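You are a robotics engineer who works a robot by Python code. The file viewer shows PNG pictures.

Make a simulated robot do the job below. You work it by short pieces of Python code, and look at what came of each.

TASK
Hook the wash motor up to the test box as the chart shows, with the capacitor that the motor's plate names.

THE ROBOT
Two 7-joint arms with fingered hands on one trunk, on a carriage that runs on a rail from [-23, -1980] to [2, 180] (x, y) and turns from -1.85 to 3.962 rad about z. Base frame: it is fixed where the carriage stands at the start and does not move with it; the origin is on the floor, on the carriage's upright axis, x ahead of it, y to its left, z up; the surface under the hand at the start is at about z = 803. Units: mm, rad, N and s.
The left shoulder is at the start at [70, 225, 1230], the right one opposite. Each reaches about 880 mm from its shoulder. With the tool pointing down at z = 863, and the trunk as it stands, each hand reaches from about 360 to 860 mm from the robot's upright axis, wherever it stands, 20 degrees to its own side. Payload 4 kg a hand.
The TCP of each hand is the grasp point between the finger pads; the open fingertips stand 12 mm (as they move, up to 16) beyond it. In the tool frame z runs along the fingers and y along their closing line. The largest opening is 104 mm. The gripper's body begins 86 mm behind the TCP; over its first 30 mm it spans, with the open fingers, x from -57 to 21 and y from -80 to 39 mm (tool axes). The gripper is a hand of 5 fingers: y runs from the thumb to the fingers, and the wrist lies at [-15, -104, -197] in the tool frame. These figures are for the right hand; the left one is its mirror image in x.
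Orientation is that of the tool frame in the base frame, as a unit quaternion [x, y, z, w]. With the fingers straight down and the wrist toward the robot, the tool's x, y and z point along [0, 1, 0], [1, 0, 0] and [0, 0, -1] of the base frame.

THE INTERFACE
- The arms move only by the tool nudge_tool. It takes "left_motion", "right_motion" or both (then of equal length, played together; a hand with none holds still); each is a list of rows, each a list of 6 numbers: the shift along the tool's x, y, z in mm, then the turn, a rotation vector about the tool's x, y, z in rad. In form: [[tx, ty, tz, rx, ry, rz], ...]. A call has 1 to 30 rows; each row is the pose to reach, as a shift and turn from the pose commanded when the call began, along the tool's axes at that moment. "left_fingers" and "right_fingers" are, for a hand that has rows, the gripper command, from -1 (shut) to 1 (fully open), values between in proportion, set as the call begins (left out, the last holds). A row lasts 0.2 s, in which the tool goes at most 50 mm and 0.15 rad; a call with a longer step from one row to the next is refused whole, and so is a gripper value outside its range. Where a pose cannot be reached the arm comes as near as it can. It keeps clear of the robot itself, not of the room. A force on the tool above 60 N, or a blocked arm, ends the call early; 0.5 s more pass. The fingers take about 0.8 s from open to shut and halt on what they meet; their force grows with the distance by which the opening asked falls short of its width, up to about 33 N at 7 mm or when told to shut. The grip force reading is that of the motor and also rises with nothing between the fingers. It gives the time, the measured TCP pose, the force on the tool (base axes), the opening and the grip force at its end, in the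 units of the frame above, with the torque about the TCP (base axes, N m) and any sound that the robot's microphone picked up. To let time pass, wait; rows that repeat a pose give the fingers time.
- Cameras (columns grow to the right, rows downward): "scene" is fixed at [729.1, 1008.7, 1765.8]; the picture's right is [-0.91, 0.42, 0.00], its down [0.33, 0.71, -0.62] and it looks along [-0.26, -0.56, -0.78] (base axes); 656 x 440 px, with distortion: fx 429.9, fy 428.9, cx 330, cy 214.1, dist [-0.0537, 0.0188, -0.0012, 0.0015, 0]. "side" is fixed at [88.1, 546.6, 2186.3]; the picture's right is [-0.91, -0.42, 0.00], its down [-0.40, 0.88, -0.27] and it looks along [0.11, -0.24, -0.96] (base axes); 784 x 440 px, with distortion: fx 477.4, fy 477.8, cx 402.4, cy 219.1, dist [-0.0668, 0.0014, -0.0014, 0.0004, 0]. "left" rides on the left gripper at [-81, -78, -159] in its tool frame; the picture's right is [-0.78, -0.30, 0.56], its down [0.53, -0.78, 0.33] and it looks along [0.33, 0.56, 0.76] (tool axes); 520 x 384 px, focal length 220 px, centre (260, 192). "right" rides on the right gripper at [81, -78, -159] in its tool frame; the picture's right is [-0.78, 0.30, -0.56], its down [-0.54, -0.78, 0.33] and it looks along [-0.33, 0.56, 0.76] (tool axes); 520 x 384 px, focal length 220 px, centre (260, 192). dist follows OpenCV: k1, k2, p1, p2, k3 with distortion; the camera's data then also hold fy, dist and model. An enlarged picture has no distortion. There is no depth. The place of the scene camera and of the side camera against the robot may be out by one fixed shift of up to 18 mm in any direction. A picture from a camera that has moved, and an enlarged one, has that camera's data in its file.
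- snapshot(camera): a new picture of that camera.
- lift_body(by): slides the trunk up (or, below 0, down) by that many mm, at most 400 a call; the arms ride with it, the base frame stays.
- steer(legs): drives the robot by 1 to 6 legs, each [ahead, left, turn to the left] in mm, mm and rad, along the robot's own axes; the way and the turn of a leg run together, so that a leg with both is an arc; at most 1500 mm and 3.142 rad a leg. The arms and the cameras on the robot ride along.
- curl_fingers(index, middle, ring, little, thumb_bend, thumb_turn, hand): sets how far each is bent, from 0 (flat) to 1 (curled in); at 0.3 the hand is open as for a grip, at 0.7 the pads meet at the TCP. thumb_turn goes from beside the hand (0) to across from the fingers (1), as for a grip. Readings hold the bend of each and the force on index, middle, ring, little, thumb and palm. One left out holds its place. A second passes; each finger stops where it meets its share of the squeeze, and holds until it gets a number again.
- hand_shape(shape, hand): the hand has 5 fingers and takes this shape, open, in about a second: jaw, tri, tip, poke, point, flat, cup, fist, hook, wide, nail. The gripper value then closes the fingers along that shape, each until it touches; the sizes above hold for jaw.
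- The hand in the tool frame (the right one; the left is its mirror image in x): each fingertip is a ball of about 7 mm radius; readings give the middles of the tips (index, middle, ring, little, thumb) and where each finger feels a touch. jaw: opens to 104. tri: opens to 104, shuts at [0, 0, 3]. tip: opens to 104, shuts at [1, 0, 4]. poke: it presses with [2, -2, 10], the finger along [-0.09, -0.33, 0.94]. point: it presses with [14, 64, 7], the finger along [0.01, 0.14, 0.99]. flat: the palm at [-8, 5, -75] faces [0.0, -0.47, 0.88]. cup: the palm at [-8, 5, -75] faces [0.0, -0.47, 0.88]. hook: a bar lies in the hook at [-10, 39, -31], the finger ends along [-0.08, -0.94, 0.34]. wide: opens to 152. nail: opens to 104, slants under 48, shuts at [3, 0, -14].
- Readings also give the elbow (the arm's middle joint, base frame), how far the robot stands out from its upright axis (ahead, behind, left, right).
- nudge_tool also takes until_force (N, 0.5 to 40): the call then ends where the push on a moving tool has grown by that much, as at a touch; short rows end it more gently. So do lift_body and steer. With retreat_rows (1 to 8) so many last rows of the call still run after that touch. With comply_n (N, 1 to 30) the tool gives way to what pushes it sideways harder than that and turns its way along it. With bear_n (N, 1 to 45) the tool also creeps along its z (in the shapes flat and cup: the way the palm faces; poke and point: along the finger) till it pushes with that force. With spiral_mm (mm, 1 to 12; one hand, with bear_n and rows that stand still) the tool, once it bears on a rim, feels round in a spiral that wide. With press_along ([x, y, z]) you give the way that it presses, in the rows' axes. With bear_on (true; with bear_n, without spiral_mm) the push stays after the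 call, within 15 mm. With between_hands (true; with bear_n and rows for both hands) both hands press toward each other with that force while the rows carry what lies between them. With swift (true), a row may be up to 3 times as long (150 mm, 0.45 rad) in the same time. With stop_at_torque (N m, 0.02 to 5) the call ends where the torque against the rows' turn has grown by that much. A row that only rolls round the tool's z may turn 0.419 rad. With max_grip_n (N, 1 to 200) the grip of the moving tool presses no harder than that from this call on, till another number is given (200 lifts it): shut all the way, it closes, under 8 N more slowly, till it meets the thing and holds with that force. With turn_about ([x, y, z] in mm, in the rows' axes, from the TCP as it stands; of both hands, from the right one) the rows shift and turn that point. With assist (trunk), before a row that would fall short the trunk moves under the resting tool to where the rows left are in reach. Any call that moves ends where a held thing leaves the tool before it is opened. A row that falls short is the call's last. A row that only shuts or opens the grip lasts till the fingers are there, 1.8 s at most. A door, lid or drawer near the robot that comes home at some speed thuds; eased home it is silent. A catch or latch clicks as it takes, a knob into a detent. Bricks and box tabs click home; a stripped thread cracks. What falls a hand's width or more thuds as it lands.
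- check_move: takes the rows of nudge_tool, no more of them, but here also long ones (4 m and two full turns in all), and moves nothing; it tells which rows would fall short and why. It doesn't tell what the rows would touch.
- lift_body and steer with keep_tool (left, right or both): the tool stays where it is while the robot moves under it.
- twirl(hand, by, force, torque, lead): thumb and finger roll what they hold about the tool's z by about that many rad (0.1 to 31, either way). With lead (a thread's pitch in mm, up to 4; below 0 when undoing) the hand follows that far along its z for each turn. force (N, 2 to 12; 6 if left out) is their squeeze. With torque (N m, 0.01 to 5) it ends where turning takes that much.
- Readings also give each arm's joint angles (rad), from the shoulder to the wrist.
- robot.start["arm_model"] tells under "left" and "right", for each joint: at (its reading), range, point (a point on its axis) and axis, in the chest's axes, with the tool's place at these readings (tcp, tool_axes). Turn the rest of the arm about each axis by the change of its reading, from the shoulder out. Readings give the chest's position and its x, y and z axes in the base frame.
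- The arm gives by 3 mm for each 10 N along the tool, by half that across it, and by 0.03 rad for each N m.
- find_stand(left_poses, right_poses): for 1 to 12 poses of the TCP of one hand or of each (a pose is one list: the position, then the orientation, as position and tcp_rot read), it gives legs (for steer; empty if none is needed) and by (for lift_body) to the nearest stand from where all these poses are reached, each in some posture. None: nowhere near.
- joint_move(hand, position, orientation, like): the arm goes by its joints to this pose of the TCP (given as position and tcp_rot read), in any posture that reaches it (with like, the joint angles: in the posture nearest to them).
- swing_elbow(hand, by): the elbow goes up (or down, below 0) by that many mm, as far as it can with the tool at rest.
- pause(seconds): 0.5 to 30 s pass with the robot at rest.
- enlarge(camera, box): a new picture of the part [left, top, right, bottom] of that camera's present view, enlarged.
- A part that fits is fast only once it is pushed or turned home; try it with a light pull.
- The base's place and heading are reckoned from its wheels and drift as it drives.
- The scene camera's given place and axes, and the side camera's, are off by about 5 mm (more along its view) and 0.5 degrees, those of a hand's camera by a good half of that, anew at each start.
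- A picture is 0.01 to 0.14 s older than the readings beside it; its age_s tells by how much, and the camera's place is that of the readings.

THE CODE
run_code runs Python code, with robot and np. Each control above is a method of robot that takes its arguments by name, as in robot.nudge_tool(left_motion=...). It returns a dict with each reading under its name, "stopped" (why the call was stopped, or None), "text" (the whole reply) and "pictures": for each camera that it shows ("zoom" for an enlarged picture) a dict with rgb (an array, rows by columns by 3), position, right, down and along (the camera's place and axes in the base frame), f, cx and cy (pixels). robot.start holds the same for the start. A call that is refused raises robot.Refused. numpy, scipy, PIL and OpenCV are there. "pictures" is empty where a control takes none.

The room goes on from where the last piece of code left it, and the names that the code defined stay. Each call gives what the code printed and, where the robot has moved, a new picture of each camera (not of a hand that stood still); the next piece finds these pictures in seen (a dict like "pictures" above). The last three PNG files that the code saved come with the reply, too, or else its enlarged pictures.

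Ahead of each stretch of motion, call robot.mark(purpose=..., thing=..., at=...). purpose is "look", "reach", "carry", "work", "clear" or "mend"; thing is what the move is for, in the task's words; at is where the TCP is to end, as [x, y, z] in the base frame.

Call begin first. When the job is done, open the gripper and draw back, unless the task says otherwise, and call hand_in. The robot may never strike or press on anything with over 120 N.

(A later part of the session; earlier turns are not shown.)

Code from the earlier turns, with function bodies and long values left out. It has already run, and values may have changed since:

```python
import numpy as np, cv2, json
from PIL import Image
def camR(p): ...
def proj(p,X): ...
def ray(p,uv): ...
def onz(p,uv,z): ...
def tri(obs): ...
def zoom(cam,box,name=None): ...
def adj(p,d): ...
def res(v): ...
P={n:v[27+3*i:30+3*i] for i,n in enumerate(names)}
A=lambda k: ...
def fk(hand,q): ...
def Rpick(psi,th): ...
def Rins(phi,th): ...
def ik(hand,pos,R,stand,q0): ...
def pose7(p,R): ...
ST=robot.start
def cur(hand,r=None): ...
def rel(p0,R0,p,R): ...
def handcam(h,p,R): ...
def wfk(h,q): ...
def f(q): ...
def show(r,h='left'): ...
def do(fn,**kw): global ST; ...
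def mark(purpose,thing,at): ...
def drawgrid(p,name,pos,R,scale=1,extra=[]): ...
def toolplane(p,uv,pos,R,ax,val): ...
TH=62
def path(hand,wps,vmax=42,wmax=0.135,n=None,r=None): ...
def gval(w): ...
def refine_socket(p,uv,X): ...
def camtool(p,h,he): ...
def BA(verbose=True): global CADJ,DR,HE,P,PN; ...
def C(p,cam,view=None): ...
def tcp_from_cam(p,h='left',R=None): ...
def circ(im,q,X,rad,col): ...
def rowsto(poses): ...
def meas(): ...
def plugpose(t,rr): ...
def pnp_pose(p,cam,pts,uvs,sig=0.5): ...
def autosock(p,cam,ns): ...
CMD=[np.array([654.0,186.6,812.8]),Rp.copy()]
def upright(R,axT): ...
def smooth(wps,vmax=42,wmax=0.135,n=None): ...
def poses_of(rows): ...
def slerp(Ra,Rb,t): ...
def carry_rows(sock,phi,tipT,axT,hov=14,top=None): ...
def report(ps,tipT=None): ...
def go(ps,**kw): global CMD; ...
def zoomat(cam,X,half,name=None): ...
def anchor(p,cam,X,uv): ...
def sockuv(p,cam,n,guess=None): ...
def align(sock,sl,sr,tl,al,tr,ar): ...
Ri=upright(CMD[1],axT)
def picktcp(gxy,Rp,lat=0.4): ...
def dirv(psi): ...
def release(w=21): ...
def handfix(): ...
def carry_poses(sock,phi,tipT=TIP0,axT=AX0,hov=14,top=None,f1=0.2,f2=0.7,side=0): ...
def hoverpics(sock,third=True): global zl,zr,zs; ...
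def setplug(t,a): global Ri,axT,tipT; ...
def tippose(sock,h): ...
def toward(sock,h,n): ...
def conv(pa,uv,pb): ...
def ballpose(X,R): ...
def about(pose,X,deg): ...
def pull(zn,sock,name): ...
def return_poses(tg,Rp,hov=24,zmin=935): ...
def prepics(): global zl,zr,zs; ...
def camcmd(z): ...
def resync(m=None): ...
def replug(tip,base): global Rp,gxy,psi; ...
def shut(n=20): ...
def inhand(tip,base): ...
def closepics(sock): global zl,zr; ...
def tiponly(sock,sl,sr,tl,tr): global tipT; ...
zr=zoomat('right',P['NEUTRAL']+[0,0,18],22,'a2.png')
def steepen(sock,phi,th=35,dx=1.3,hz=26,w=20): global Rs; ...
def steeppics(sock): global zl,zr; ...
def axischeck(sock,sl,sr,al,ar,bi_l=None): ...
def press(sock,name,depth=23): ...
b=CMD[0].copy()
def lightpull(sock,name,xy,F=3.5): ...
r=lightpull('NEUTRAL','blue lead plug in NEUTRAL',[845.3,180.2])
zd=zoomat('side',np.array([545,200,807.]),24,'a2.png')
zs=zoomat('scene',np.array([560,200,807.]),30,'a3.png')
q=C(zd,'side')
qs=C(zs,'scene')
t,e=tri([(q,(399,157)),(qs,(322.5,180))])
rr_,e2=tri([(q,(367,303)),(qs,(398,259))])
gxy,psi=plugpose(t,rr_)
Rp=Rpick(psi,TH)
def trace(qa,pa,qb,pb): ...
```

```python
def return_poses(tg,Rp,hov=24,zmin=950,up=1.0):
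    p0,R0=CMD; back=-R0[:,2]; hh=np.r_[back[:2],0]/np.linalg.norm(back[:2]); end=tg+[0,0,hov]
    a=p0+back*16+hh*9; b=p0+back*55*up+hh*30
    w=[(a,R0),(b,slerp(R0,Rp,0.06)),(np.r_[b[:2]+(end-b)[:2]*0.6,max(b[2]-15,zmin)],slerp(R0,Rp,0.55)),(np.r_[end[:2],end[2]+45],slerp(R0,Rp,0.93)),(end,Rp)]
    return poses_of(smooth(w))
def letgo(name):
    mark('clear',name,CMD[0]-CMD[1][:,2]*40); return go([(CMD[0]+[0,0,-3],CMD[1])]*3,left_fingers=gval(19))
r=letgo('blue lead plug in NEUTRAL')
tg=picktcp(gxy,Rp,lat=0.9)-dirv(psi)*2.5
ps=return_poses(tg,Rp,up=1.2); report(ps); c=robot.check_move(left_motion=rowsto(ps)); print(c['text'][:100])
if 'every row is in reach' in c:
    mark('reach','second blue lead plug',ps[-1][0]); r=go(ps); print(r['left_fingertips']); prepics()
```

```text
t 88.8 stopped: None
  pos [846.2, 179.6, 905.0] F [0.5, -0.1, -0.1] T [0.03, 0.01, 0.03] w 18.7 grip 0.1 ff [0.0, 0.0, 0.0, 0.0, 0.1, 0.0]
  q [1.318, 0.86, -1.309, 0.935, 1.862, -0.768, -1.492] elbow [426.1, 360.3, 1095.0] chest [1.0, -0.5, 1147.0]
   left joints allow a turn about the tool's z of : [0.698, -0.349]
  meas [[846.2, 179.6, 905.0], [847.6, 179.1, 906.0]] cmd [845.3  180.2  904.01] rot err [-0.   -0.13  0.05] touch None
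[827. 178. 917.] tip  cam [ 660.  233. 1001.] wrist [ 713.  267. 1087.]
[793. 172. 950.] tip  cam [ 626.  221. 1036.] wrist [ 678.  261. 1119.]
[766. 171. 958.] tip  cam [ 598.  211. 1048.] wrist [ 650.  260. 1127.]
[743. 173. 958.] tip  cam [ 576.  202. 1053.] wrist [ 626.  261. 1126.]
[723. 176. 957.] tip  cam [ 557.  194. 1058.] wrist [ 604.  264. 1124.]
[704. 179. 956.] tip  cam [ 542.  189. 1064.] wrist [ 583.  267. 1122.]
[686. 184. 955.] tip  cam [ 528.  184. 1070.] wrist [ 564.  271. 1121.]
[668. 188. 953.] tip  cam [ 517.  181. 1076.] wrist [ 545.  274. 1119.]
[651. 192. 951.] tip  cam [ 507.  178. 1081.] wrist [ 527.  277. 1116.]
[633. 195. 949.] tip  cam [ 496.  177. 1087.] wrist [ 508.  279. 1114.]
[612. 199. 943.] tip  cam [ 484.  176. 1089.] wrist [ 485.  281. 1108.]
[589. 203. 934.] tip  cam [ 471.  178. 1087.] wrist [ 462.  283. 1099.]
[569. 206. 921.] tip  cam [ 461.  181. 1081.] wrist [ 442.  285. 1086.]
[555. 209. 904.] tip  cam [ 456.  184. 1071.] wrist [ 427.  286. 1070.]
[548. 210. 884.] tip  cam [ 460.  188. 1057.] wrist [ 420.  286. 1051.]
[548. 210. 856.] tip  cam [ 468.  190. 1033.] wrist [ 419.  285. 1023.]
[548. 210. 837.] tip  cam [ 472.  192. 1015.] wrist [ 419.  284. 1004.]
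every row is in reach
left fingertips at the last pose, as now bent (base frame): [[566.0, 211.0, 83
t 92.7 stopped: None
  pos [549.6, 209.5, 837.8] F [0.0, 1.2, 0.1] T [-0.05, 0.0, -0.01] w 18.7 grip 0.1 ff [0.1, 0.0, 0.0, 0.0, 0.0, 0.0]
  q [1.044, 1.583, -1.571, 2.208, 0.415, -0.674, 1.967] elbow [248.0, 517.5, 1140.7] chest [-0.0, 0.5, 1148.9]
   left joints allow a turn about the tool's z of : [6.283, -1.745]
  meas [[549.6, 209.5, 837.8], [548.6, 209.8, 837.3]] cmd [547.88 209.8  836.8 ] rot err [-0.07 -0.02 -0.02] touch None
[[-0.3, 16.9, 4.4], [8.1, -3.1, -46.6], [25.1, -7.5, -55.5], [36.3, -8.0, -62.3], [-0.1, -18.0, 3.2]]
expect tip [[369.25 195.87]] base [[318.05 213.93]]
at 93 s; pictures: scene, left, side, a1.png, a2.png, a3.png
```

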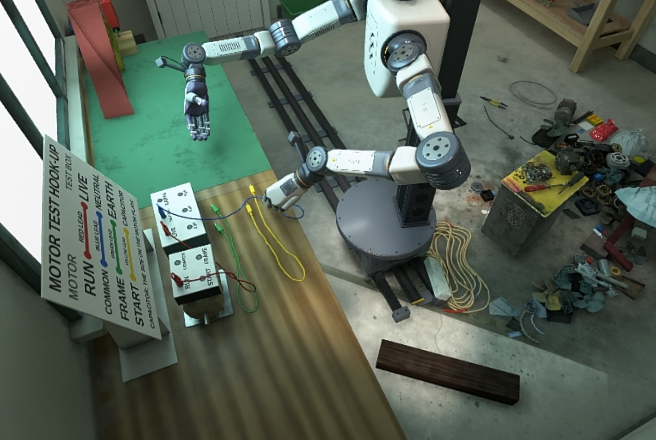

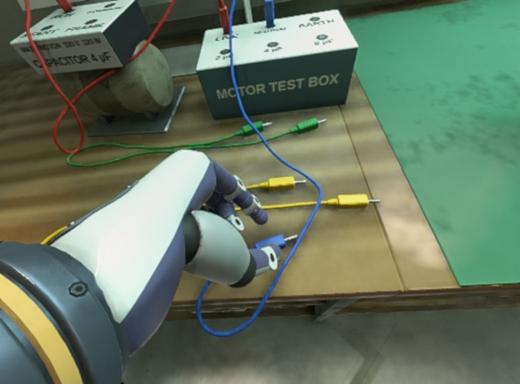

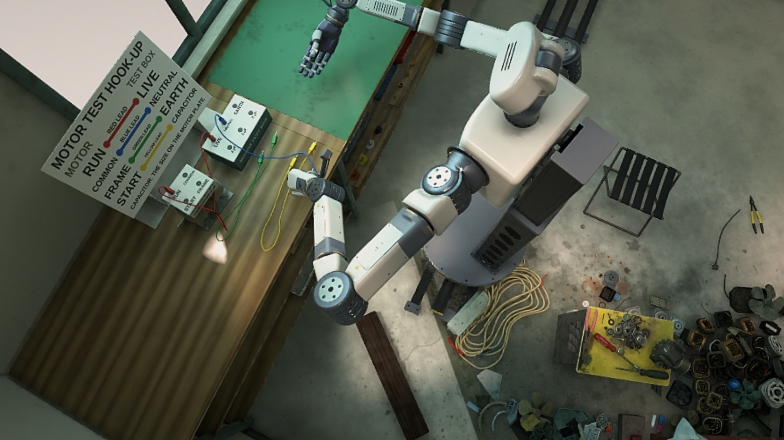

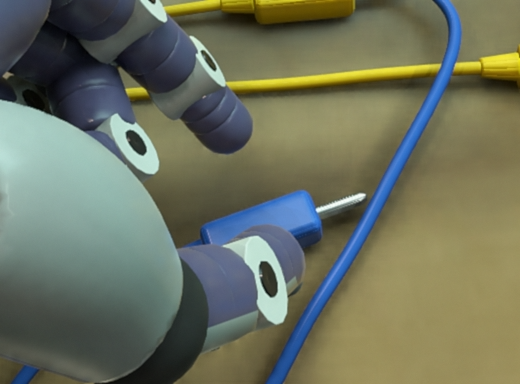

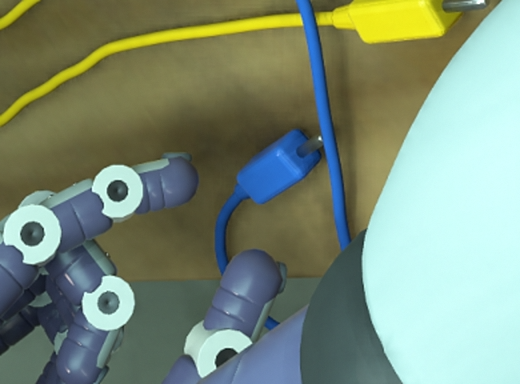

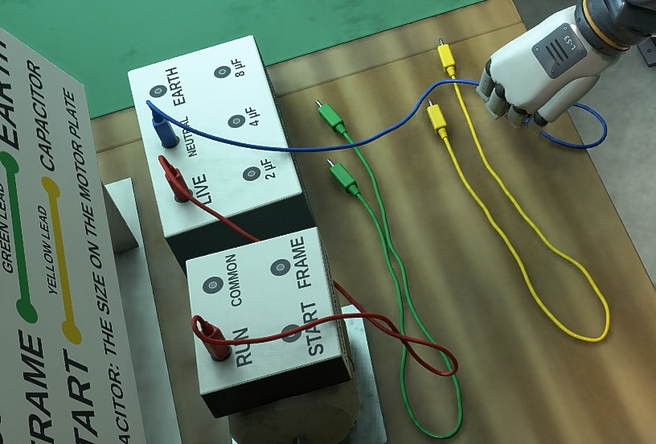

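```python
resync(); g2=replug((365.5,196.5),(317,213)); gxy=0.3*gxy+0.7*g2
tg=picktcp(gxy,Rp,lat=0.9)-dirv(psi)*2.5; mark('reach','second blue lead plug',tg)
r=go([(tg+[0,0,h],Rp) for h in [17,9,3.5,1,0]])
zl=zoom('left',[225,185,315,285],'a1.png')
if abs(r['left_ft_force'][2])<2: r=shut(); zl=zoom('left',[225,185,315,285],'a2.png')
```

```text
resync [ 0.69 -0.85  0.34]
seen grip [547.98 205.96] planned [547.41 205.69] pin heading -75.221531975671 -74.56885466717664 len 13.221508376136944
t 93.9 stopped: None
  pos [548.7, 210.1, 813.8] F [0.4, 0.0, -0.1] T [-0.02, -0.03, 0.02] w 18.7 grip 0.0 ff [0.0, 0.0, 0.1, 0.0, 0.0, 0.0]
  q [1.004, 1.552, -1.597, 2.169, 0.314, -0.648, 2.046] elbow [253.9, 514.2, 1135.8] chest [-0.1, 0.4, 1148.8]
   left joints allow a turn about the tool's z of : [0.524, -1.92]
  meas [[548.7, 210.1, 813.8], [549.0, 211.4, 814.8]] cmd [548.28 209.99 812.8 ] rot err [-0.06 -0.06 -0.18] touch None
t 95.3 stopped: None
  pos [548.8, 211.1, 812.6] F [0.2, 0.8, 0.0] T [0.01, 0.0, 0.0] w 6.5 grip 19.9 ff [19.7, 0.1, 0.0, 0.1, 19.6, 0.0]
  q [1.002, 1.55, -1.599, 2.168, 0.311, -0.648, 2.047] elbow [253.2, 512.8, 1134.8] chest [-0.1, 0.4, 1148.8]
   left joints allow a turn about the tool's z of : [0.524, -1.92]
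  meas [[548.8, 211.1, 812.6], [548.3, 211.2, 813.1]] cmd [548.28 209.99 812.8 ] rot err [-0.06 -0.06 -0.18] touch [[-1.3, 5.3, 4.2], None, None, None, [0.8, -5.5, 2.4]]
[[-0.6, 8.9, 3.9], [7.8, -3.1, -53.2], [25.1, -7.1, -60.7], [36.6, -6.6, -66.4], [2.0, -10.9, 1.3]] [0.68, 0.97, 0.99, 1.0, 0.66, 1.0]
at 95 s; pictures: scene, left, side, a1.png, a2.png
```

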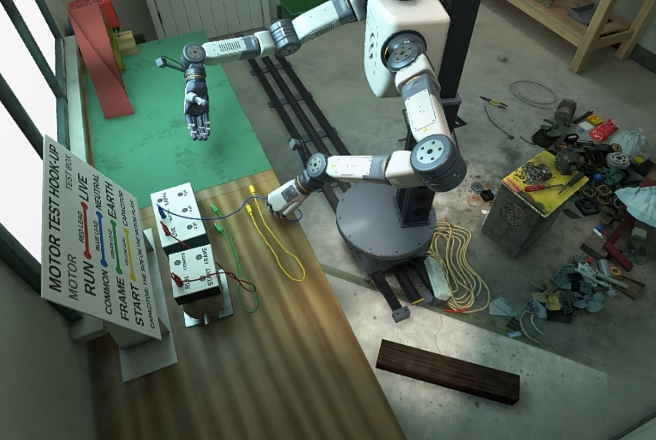

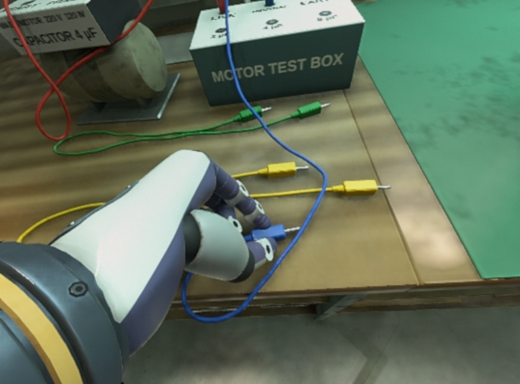

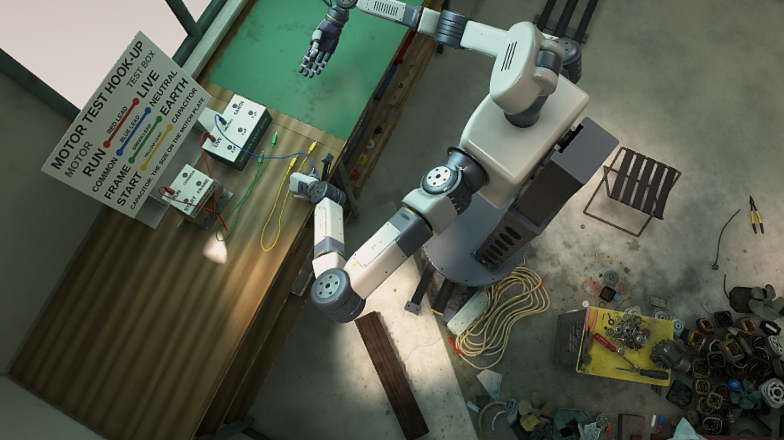

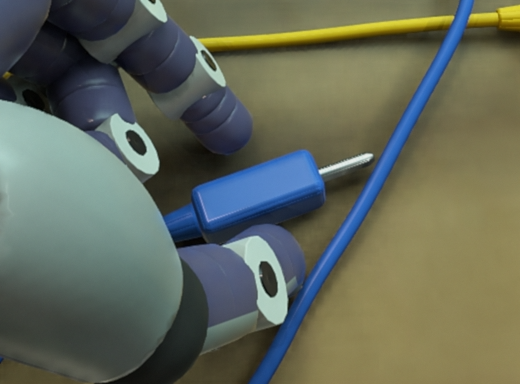

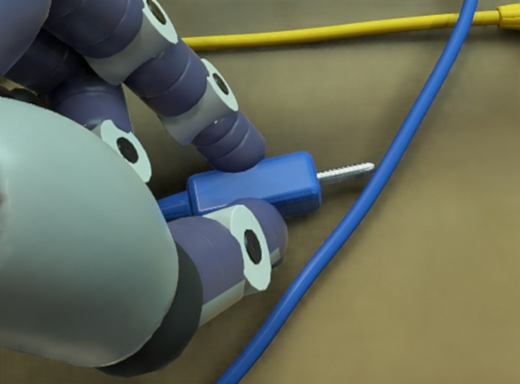

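```python
tipT,axT=inhand((374,166),(319,178.5)); print(tipT,axT)
def nominal(tipT):
    L_=np.linalg.norm((tipT-[-0.5,0,3])[[0,2]]); return np.array([tipT[0],-0.7-0.06*L_+0.8,tipT[2]]),np.array([-0.88,-0.065,0.47])/np.linalg.norm([-0.88,-0.065,0.47])
tipT,axT=nominal(tipT); print(tipT)
def carry_poses(sock,phi,tipT,axT,hov=12,top=None,f1=0.2,f2=0.7,side=0):
    Ri=upright(Rins(phi,TH),axT); end=P[sock]+[0,0,hov]-Ri@tipT; p0,R0=CMD
    top=top or end[2]+28
    lift=[(p0+[0,0,h],R0) for h in (5,15)]
    save=CMD[0]; CMD[0]=lift[-1][0]; D=(end-p0)[:2]
    w=[(p0+[0,0,55],slerp(R0,Ri,0.04)),(np.r_[p0[:2]+D*f1,top-15],slerp(R0,Ri,0.48)),(np.r_[p0[:2]+D*f2+[0,side],top],slerp(R0,Ri,0.88)),(end+[-2,0,18],Ri),(end,Ri)]
    ps=poses_of(smooth(w)); CMD[0]=save
    return lift+ps
ps=carry_poses('COMMON',14,tipT,axT,top=1060,f1=0.2,f2=0.72); report(ps,tipT); print(robot.check_move(left_motion=rowsto(ps))['text'][:200])
```

```text
tip [553.27 177.86 807.  ] len 13.054249453394894 heading pin -81.50893742008739 tip-grip -80.05120201751558 31.84139483951365 hand -74.56885466717664
[-25.79  -3.74  20.28] [-0.88 -0.11  0.47]
[-25.79  -1.74  20.28]
[548. 210. 818.] tip [555. 178. 812.] cam [472. 192. 996.] wrist [420. 284. 985.]
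[548. 210. 828.] tip [555. 178. 822.] cam [ 472.  192. 1006.] wrist [420. 284. 995.]
[548. 210. 851.] tip [555. 178. 844.] cam [ 468.  189. 1027.] wrist [ 418.  282. 1018.]
[549. 210. 886.] tip [553. 179. 877.] cam [ 459.  181. 1056.] wrist [ 415.  278. 1052.]
[552. 212. 919.] tip [555. 182. 908.] cam [ 450.  175. 1081.] wrist [ 414.  275. 1083.]
[558. 216. 952.] tip [559. 186. 938.] cam [ 445.  173. 1104.] wrist [ 415.  275. 1113.]
[566. 221. 982.] tip [566. 192. 965.] cam [ 441.  173. 1123.] wrist [ 419.  276. 1140.]
[ 576.  227. 1008.] tip [575. 200. 989.] cam [ 440.  177. 1138.] wrist [ 423.  279. 1163.]
[ 587.  233. 1028.] tip [ 585.  208. 1007.] cam [ 440.  182. 1146.] wrist [ 430.  283. 1179.]
[ 598.  240. 1041.] tip [ 596.  218. 1018.] cam [ 441.  191. 1146.] wrist [ 436.  289. 1187.]
[ 611.  248. 1047.] tip [ 608.  228. 1021.] cam [ 445.  201. 1138.] wrist [ 444.  295. 1188.]
[ 627.  258. 1051.] tip [ 625.  240. 1023.] cam [ 454.  217. 1128.] wrist [ 457.  306. 1187.]
[ 649.  271. 1054.] tip [ 647.  256. 1025.] cam [ 468.  236. 1118.] wrist [ 474.  319. 1184.]
[ 673.  286. 1056.] tip [ 671.  273. 1026.] cam [ 487.  259. 1108.] wrist [ 494.  335. 1181.]
[ 699.  301. 1058.] tip [ 698.  292. 1027.] cam [ 508.  284. 1097.] wrist [ 517.  353. 1178.]
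[ 725.  318. 1060.] tip [ 726.  311. 1027.] cam [ 532.  312. 1086.] wrist [ 541.  372. 1174.]
[ 751.  334. 1060.] tip [ 753.  330. 1027.] cam [ 557.  340. 1076.] wrist [ 565.  392. 1169.]
[ 783.  354. 1048.] tip [ 786.  352. 1016.] cam [ 589.  370. 1057.] wrist [ 596.  416. 1153.]
[ 815.  375. 1021.] tip [820. 375. 989.] cam [ 622.  400. 1024.] wrist [ 627.  440. 1123.]
[828. 382. 996.] tip [834. 383. 964.] cam [636. 414. 994.] wrist [ 640.  449. 1095.]
[830. 382. 980.] tip [835. 383. 947.] cam [638. 414. 978.] wrist [ 641.  449. 1079.]
every row is in reach
left fingertips at the last pose, as now bent (base frame): [[835.0, 374.0, 978.0], [787.0, 376.0, 1012.0], [787.0, 382.0, 1030.0], [787.0, 383.0, 1043.0], [830.0, 393.0, 980.0]]
at 95 s; pictures: scene, side
```

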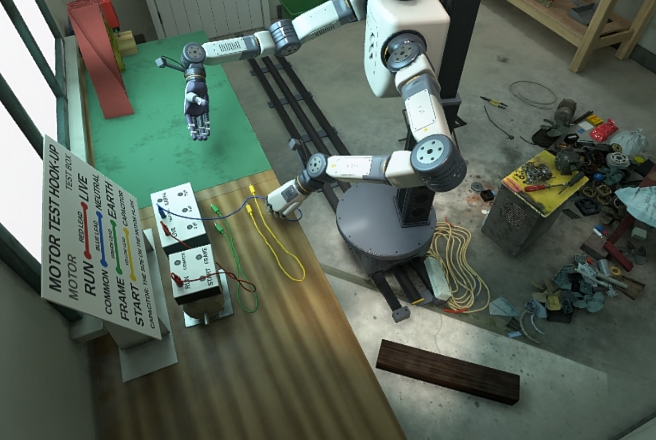

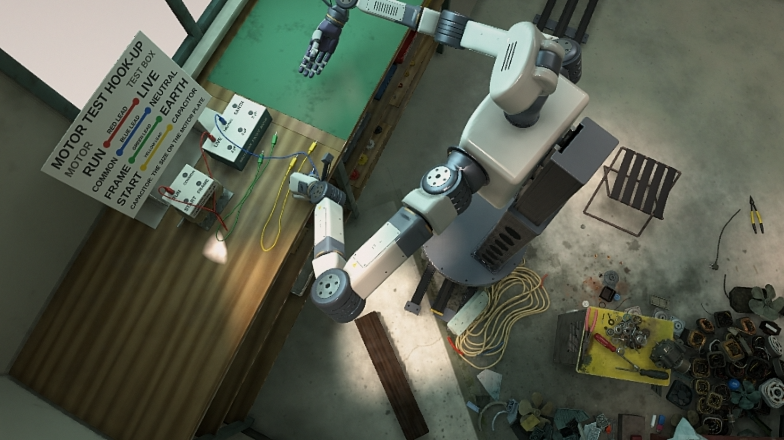

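```python
mark('carry','second blue lead plug to COMMON',ps[-1][0])
r=go(ps); print(r['left_fingertips'])
sl,sr=hoverpics('COMMON')
```

```text
t 100.0 stopped: None
  pos [832.3, 382.5, 981.1] F [0.4, -0.2, -1.0] T [-0.01, 0.03, 0.03] w 6.1 grip 20.1 ff [19.1, 0.0, 0.0, 0.1, 19.1, 0.0]
  q [0.984, 1.283, -0.984, 1.162, 2.251, -0.449, -2.108] elbow [322.7, 468.2, 1097.9] chest [0.1, -0.3, 1149.9]
   left joints allow a turn about the tool's z of : [3.316, -6.283]
  meas [[832.3, 382.5, 981.1], [831.2, 382.4, 980.9]] cmd [829.79 381.51 979.68] rot err [-0.07 -0.2  -0.06] touch [[-2.2, 5.2, 4.3], None, None, None, [-1.1, -7.1, 3.6]]
[[-0.6, 8.9, 3.9], [8.3, -1.8, -59.0], [24.9, -5.2, -65.5], [36.9, -6.0, -70.8], [-1.7, -10.9, 2.3]]
  sock left model [372.98 159.43] found [370.61 150.8 ] 7.41
  sock right model [378.7 135.4] found [372.67 128.57] 7.56
at 101 s; pictures: scene, left, side, a1.png, a2.png, a3.png
```

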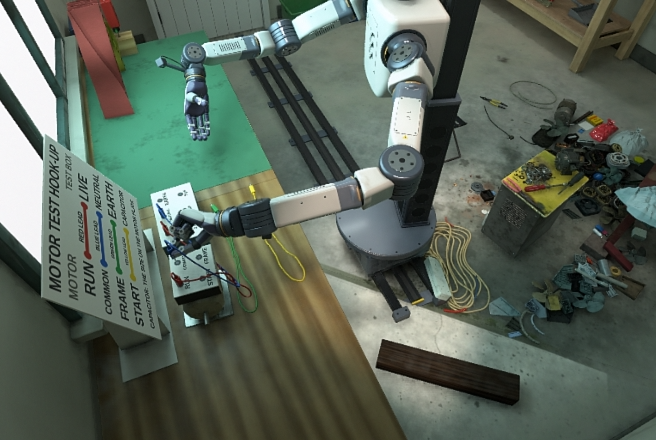

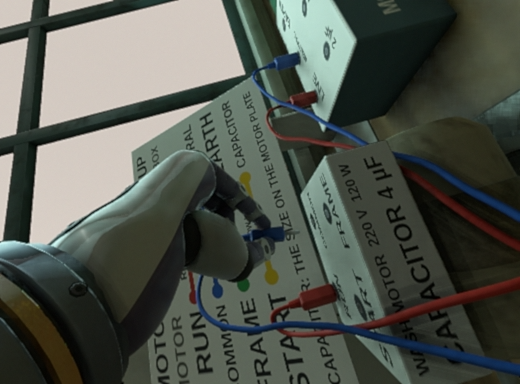

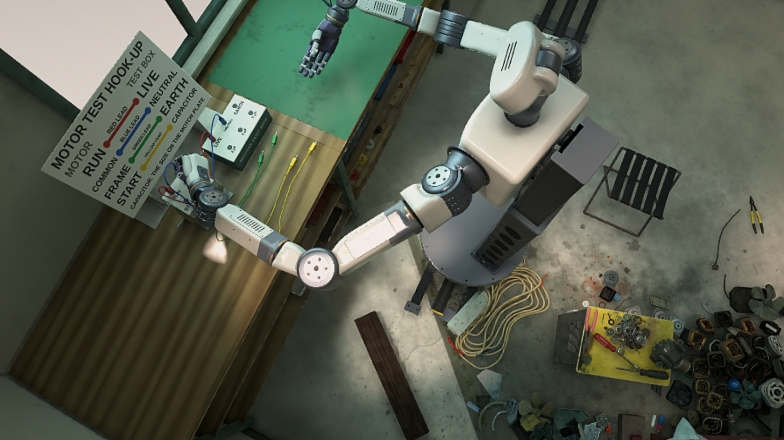

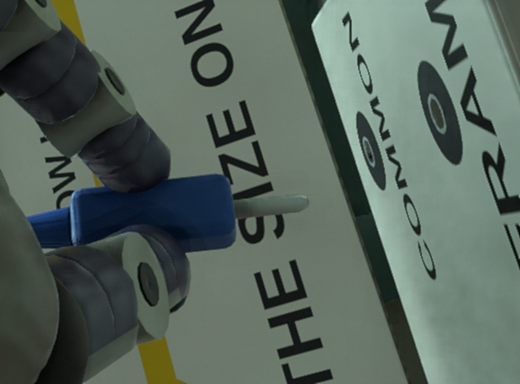

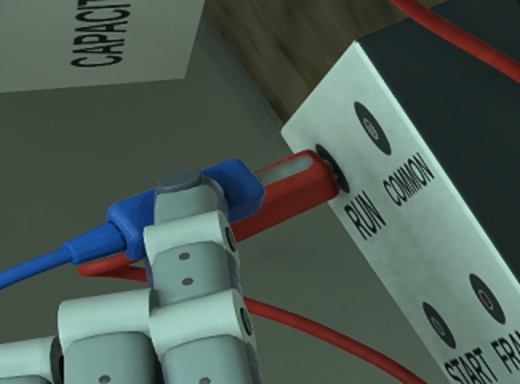

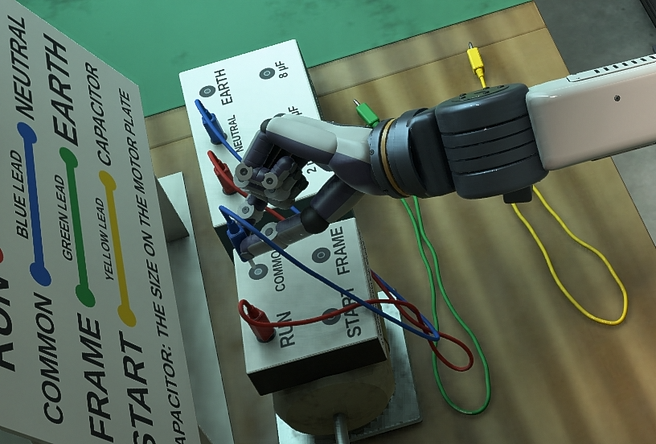

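```python
t,a=align('COMMON',sl,sr,(309,202),(30,232),(313,160),(70,254))
setplug(t,a); ps=toward('COMMON',5,3)
mark('carry','second blue lead plug to COMMON',ps[-1][0])
r=go(ps); sl,sr=closepics('COMMON')
```

```text
tip - socket [ 0.2   5.94 13.77] miss [0.13 0.13] axis [-0.03  0.17 -0.99] lean deg 9.78434135227146
tip in tool [-23.14  -7.33  20.72] axis in tool [-0.85 -0.23  0.47]
t 102.1 stopped: None
  pos [829.5, 380.3, 971.8] F [-0.4, 0.1, 0.5] T [-0.01, -0.01, 0.0] w 5.7 grip 20.0 ff [19.3, 0.1, 0.0, 0.1, 19.3, 0.1]
  q [0.803, 1.253, -0.794, 1.124, 2.527, -0.461, -2.302] elbow [318.4, 471.1, 1076.4] chest [0.0, -0.3, 1149.9]
   left joints allow a turn about the tool's z of : [3.491, -6.283]
  meas [[829.5, 380.3, 971.8], [829.3, 380.3, 972.1]] cmd [828.64 380.77 971.45] rot err [-0.03 -0.21 -0.05] touch [[-1.1, 6.3, 4.6], None, None, None, [1.7, -6.2, 3.8]]
  sock left model [347.76 184.06] found [344.78 183.6 ] 7.64
  sock right model [313.23 162.02] found [303.26 150.97] 7.59
at 102 s; pictures: scene, left, side, a1.png, a2.png
```

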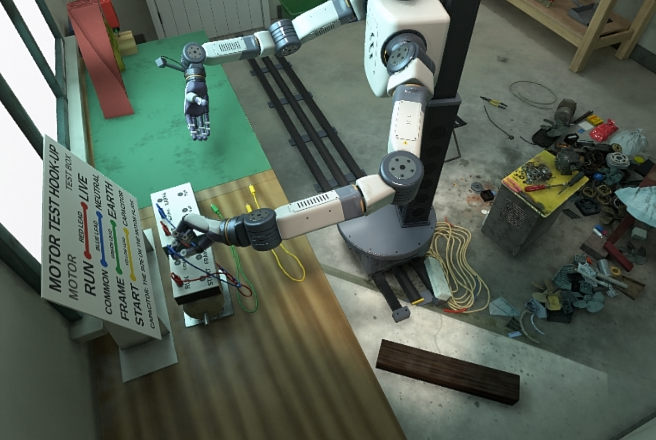

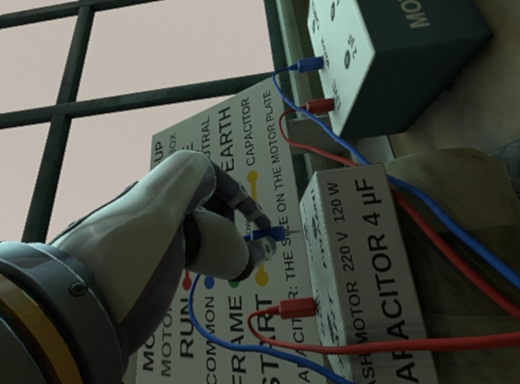

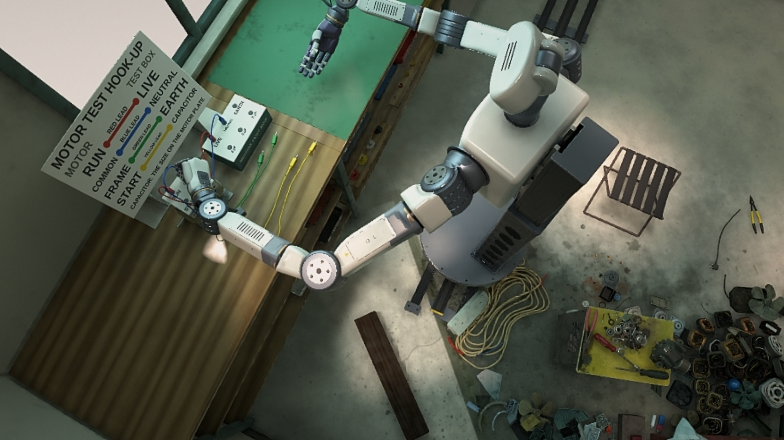

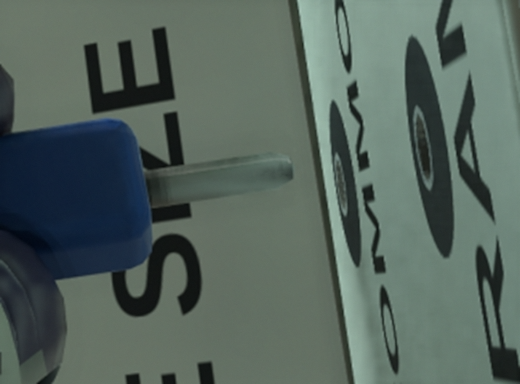

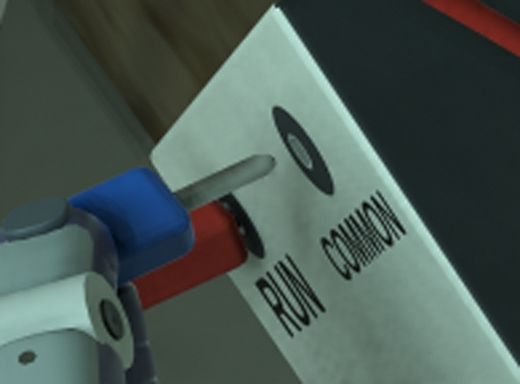

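```python
tiponly('COMMON',sl,sr,(293,168),(275,162))
def enter(sock,name):
    global zl,zr
    mark('work',name,tippose(sock,-10)[0])
    r=go([tippose(sock,h) for h in [3.5,1.5,-1,-4,-7,-10,-13]],until_force=8); print(r['left_fingertips'])
    zl=zoomat('left',P[sock]+[0,0,14],40,'a1.png'); zr=zoomat('right',P[sock]+[0,0,18],20,'a2.png'); return r
r=enter('COMMON','second blue lead plug into COMMON')
```

```text
tip - socket [-0.13 -1.9   4.42] [0.02 0.02]
t 104.0 stopped: stopped in row 7 (left hand): the force on the tool changed by as much as was asked; the commanded pose now lies on the row's line, as far along as the tool got
  pos [827.2, 383.8, 968.2] F [-0.8, -0.6, 2.4] T [-0.05, -0.03, -0.02] w 5.9 grip 19.8 ff [19.5, 0.0, 0.0, 0.0, 17.9, 0.0]
  q [0.712, 1.225, -0.663, 1.115, 2.454, -0.48, -2.283] elbow [319.8, 468.9, 1066.0] chest [-1.7, -0.7, 1151.1]
   left joints allow a turn about the tool's z of : [3.491, -6.283]
   stopped in row 7 (left hand) : the force on the tool changed by as much as was asked; the commanded pose now lies on the row's line, as far along as the tool got
  meas [[827.2, 383.8, 968.2], [827.0, 383.5, 967.5]] cmd [828.64 380.77 971.45] rot err [-0.03 -0.49  0.25] touch [[-1.2, 6.6, 4.7], None, None, None, [-1.2, -6.1, 2.7]]
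[[-0.6, 8.9, 3.9], [8.3, -1.8, -59.0], [24.9, -5.2, -65.5], [36.9, -6.0, -70.8], [-1.7, -10.8, 3.0]]
at 104 s; pictures: scene, left, side, a1.png, a2.png
```

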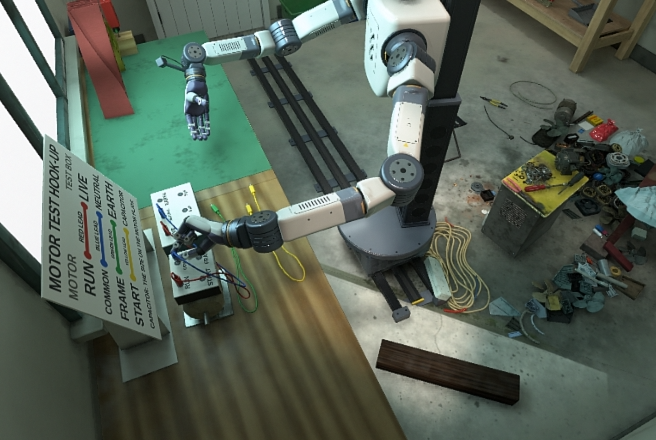

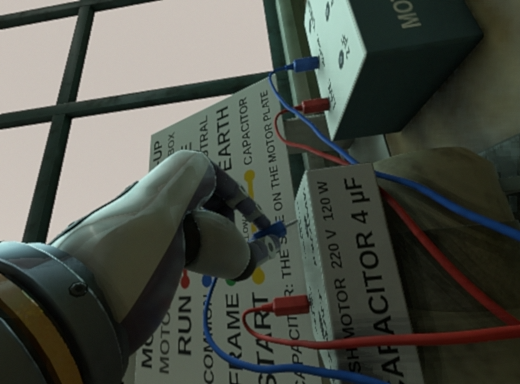

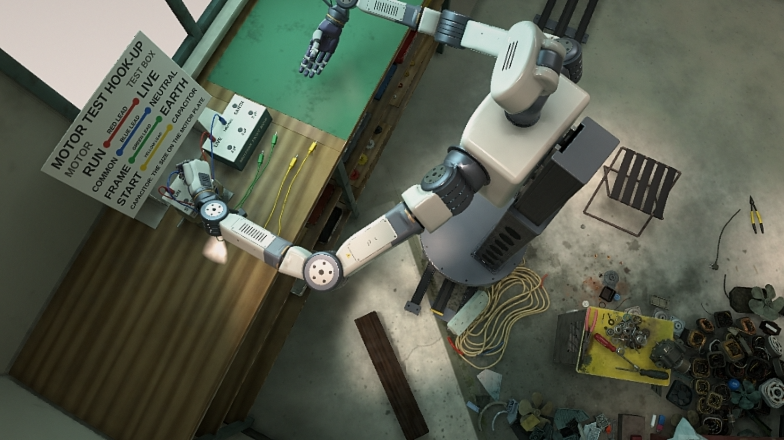

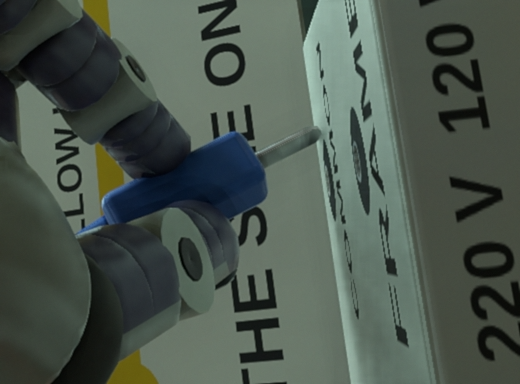

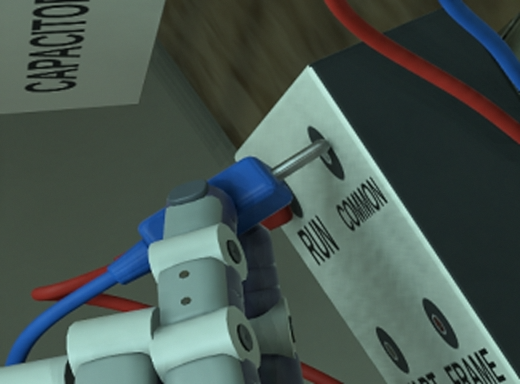

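```python
CMD=[np.r_[tippose('COMMON',0)[0][:2],966.0],Ri.copy()]
mark('mend','second blue lead plug over COMMON',CMD[0]+[0,0,8])
r=go([(CMD[0]+[0,0,h],Ri) for h in [4,7.5,8,8]],left_fingers=-1,max_grip_n=15); print(r['left_fingertips'])
sl,sr=hoverpics('COMMON',False)
```

```text
t 105.0 stopped: None
  pos [829.2, 382.5, 972.3] F [0.3, 0.1, -0.5] T [0.0, -0.04, 0.0] w 6.5 grip 15.5 ff [15.5, 0.0, 0.0, 0.1, 15.5, 0.0]
  q [0.735, 1.234, -0.679, 1.124, 2.431, -0.48, -2.251] elbow [318.5, 468.4, 1068.6] chest [-0.4, -0.3, 1150.3]
   left joints allow a turn about the tool's z of : [3.491, -6.283]
  meas [[829.2, 382.5, 972.3], [828.5, 383.0, 973.4]] cmd [828.77 382.67 974.  ] rot err [ 0.1  -0.17  0.16] touch [[-0.1, 5.1, 3.7], None, None, None, [1.3, -7.0, 3.5]]
[[-0.6, 8.9, 3.9], [8.3, -1.8, -59.0], [25.0, -4.0, -65.3], [36.9, -6.0, -70.8], [1.9, -11.5, 2.3]]
  sock left model [379.14 179.87] found [379.75 180.62] 6.18
  sock right model [378.25 134.39] found [373.08 128.53] 7.56
at 105 s; pictures: scene, left, side, a1.png, a2.png
```

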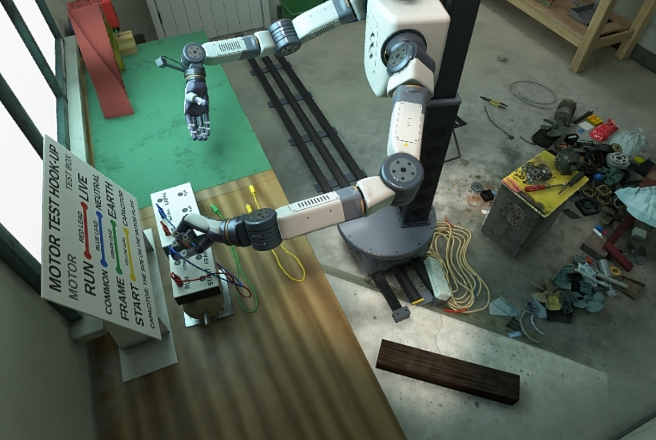

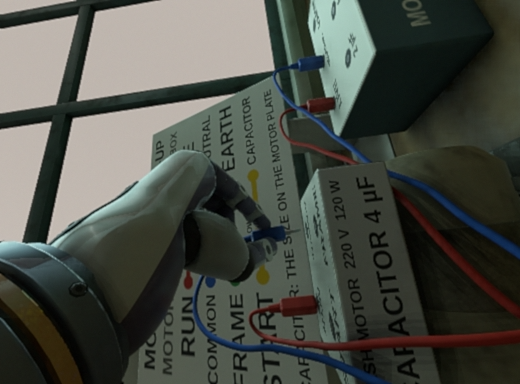

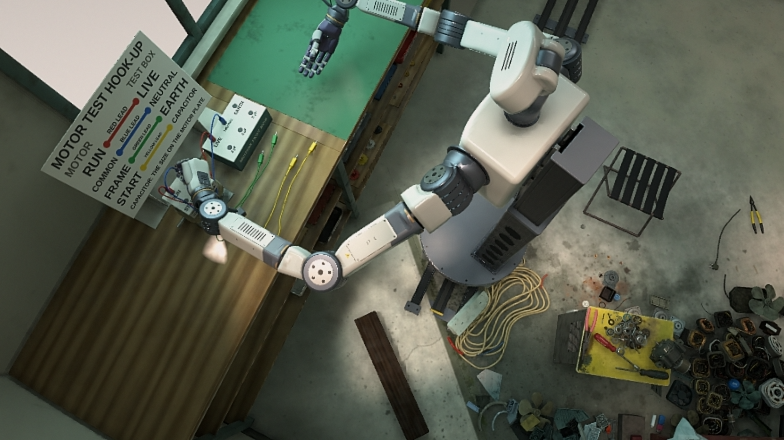

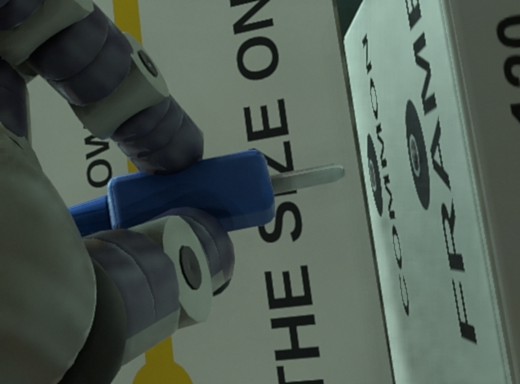

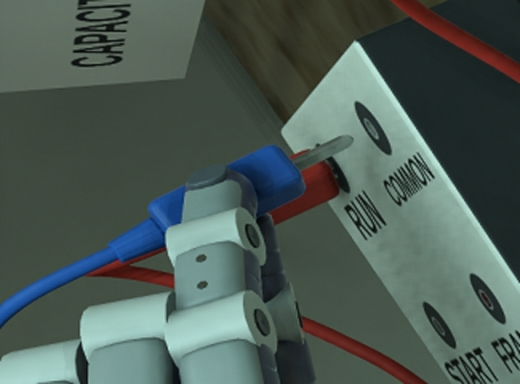

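```python
ims=[]
for i in range(4):
    z=zoom('left',[262,214,322,258]); ims.append(z['rgb'][::2,::2])
    if i<3:
        r=robot.pause(seconds=0.5); print(r['time_s'],r['left_fingertips'][0],r['left_fingertips'][4],r['left_width'],r.get('left_touch'))
Image.fromarray(np.vstack([np.hstack(ims[:2]),np.hstack(ims[2:])])).save('a1.png')
```

```text
105.7 [-0.6, 8.9, 3.9] [-1.2, -12.2, 2.8] 6.9 [[-0.3, 5.2, 4.1], None, None, None, [-1.1, -7.0, 3.1]]
106.2 [-0.6, 8.9, 3.9] [-1.2, -12.2, 2.8] 6.9 [[-0.7, 5.2, 3.5], None, None, None, [-0.7, -6.8, 2.7]]
106.7 [-0.6, 8.9, 3.9] [-1.2, -12.2, 2.8] 6.9 [[-1.3, 4.2, 3.3], None, None, None, [-1.4, -6.4, 2.9]]
at 107 s; pictures: scene, side, a1.png
```

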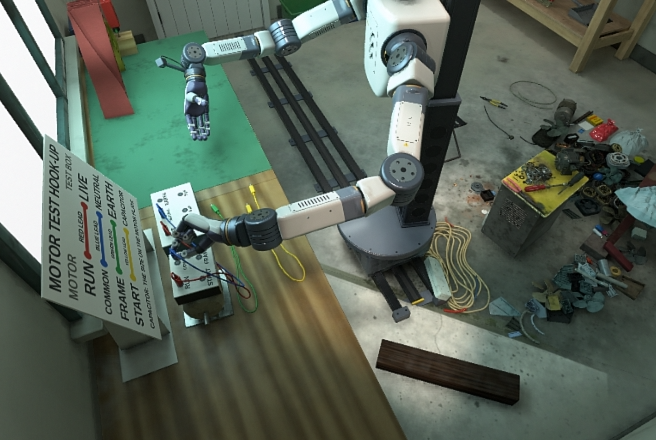

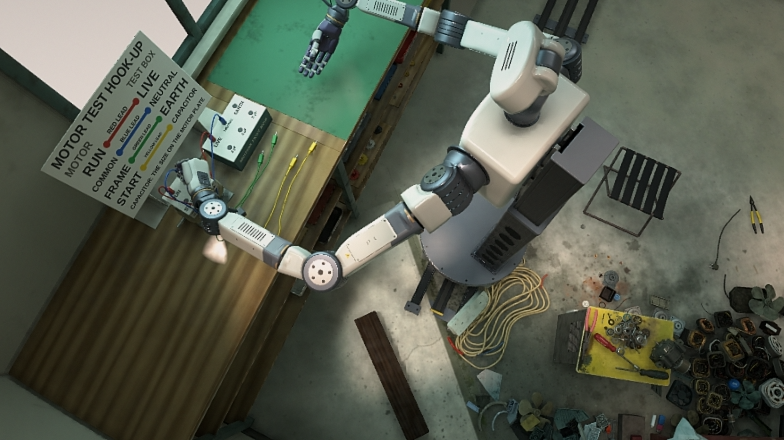

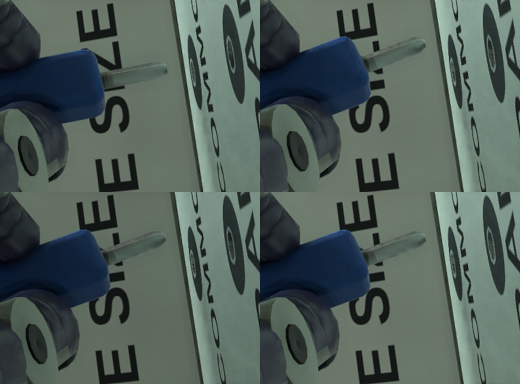

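```python
sl,sr=hoverpics('COMMON',False)
```

```text
sock left model [379.21 179.12] found [375.36 175.19] 7.48
  sock right model [377.86 134.63] found [372.85 128.48] 7.56
at 107 s; pictures: a1.png, a2.png
```

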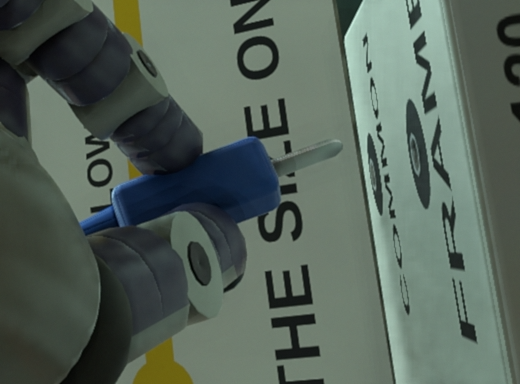

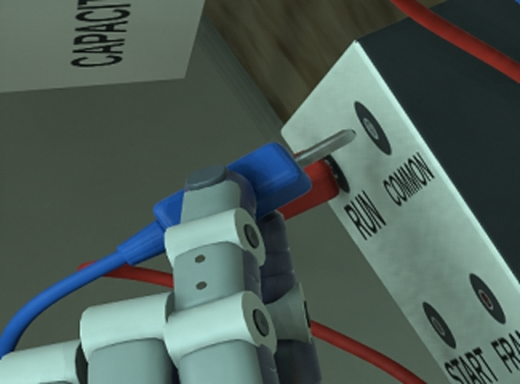

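```python
t,a=align('COMMON',sl,sr,(342.5,145),(82,228),(355.5,133),(122,256))
setplug(t,a); ps=toward('COMMON',4,3)
mark('carry','second blue lead plug to COMMON',ps[-1][0])
r=go(ps); print(r['left_fingertips']); sl,sr=closepics('COMMON')
```

```text
tip - socket [-0.46 -6.15  5.16] miss [0.01 0.01] axis [ 0.03 -0.2  -0.98] lean deg 11.734663306276309
tip in tool [-27.96  -0.43  20.48] axis in tool [-0.89 -0.03  0.46]
t 107.5 stopped: None
  pos [831.0, 382.0, 972.4] F [-0.1, 0.2, -0.8] T [-0.01, 0.0, -0.01] w 6.9 grip 15.5 ff [14.7, 0.0, 0.0, 0.1, 14.7, 0.1]
  q [0.89, 1.264, -0.866, 1.171, 2.138, -0.454, -2.066] elbow [322.9, 471.3, 1086.6] chest [-0.5, -0.4, 1150.3]
   left joints allow a turn about the tool's z of : [3.316, -6.283]
  meas [[831.0, 382.0, 972.4], [829.9, 382.8, 972.5]] cmd [830.2  381.92 973.58] rot err [-0.2  -0.28  0.29] touch [[-0.6, 5.2, 4.2], None, None, None, [-1.2, -6.0, 3.5]]
[[-0.6, 8.9, 3.9], [8.3, -1.8, -59.0], [25.0, -4.0, -65.3], [36.9, -6.0, -70.8], [-1.2, -12.2, 2.8]]
  sock left model [342.79 163.05] found [338.06 157.16] 7.62
  sock right model [313.06 160.18] found [304.41 149.9 ] 7.6
at 108 s; pictures: scene, left, side, a1.png, a2.png
```

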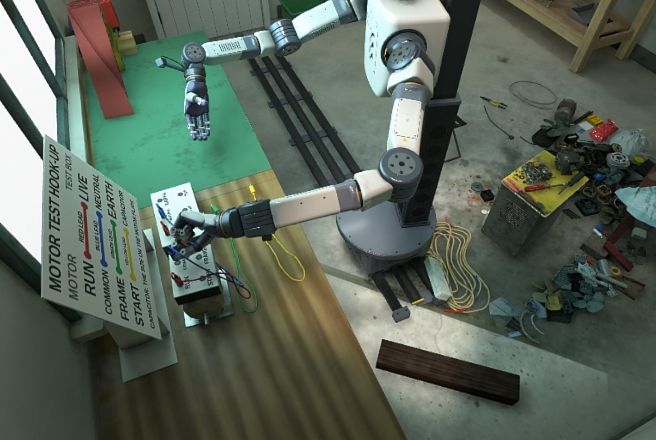

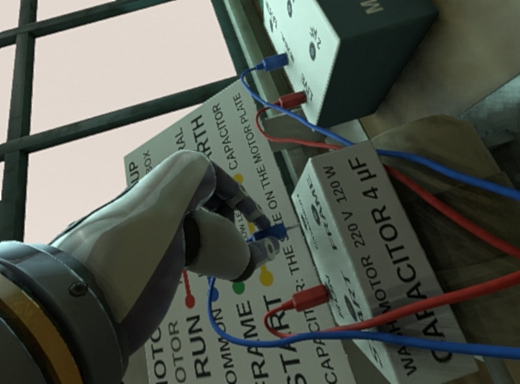

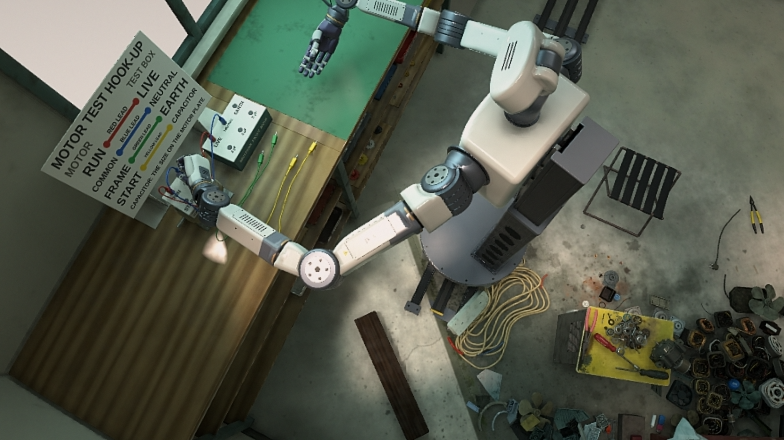

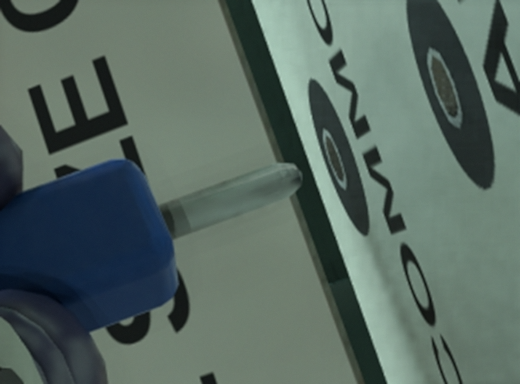

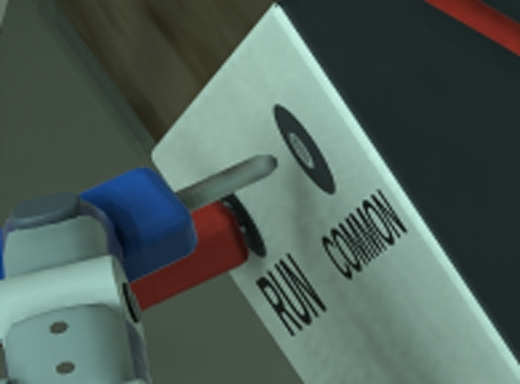

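```python
tiponly('COMMON',sl,sr,(302,176),(277,162))
def enter(sock,name):
    global zl,zr
    mark('work',name,tippose(sock,-10)[0])
    r=go([tippose(sock,h) for h in [2.5,0.5,-2,-4.5,-7,-10,-13]],until_force=8); print(r['left_fingertips'])
    zl=zoomat('left',P[sock]+[0,0,14],40,'a1.png'); zr=zoomat('right',P[sock]+[0,0,18],20,'a2.png'); return r
r=enter('COMMON','second blue lead plug into COMMON')
```

```text
tip - socket [0.16 0.65 3.79] [0.04 0.04]
t 109.5 stopped: None
  pos [829.2, 380.5, 960.1] F [-0.1, -0.1, 5.9] T [0.0, 0.0, 0.01] w 7.0 grip 15.2 ff [15.0, 0.0, 0.1, 0.0, 14.8, 0.1]
  q [0.848, 1.246, -0.84, 1.159, 2.164, -0.442, -2.112] elbow [320.4, 469.4, 1078.8] chest [-2.5, -1.1, 1150.8]
   left joints allow a turn about the tool's z of : [3.491, -6.283]
  meas [[829.2, 380.5, 960.1], [828.5, 380.1, 959.3]] cmd [830.04 381.27 956.79] rot err [-0.06 -0.36  0.09] touch [[-0.6, 4.6, 4.1], None, None, None, [0.7, -7.3, 3.4]]
[[-0.6, 8.9, 3.9], [8.3, -1.8, -59.0], [25.0, -4.0, -65.3], [36.9, -6.0, -70.8], [0.3, -12.4, 1.4]]
at 109 s; pictures: scene, left, side, a1.png, a2.png
```

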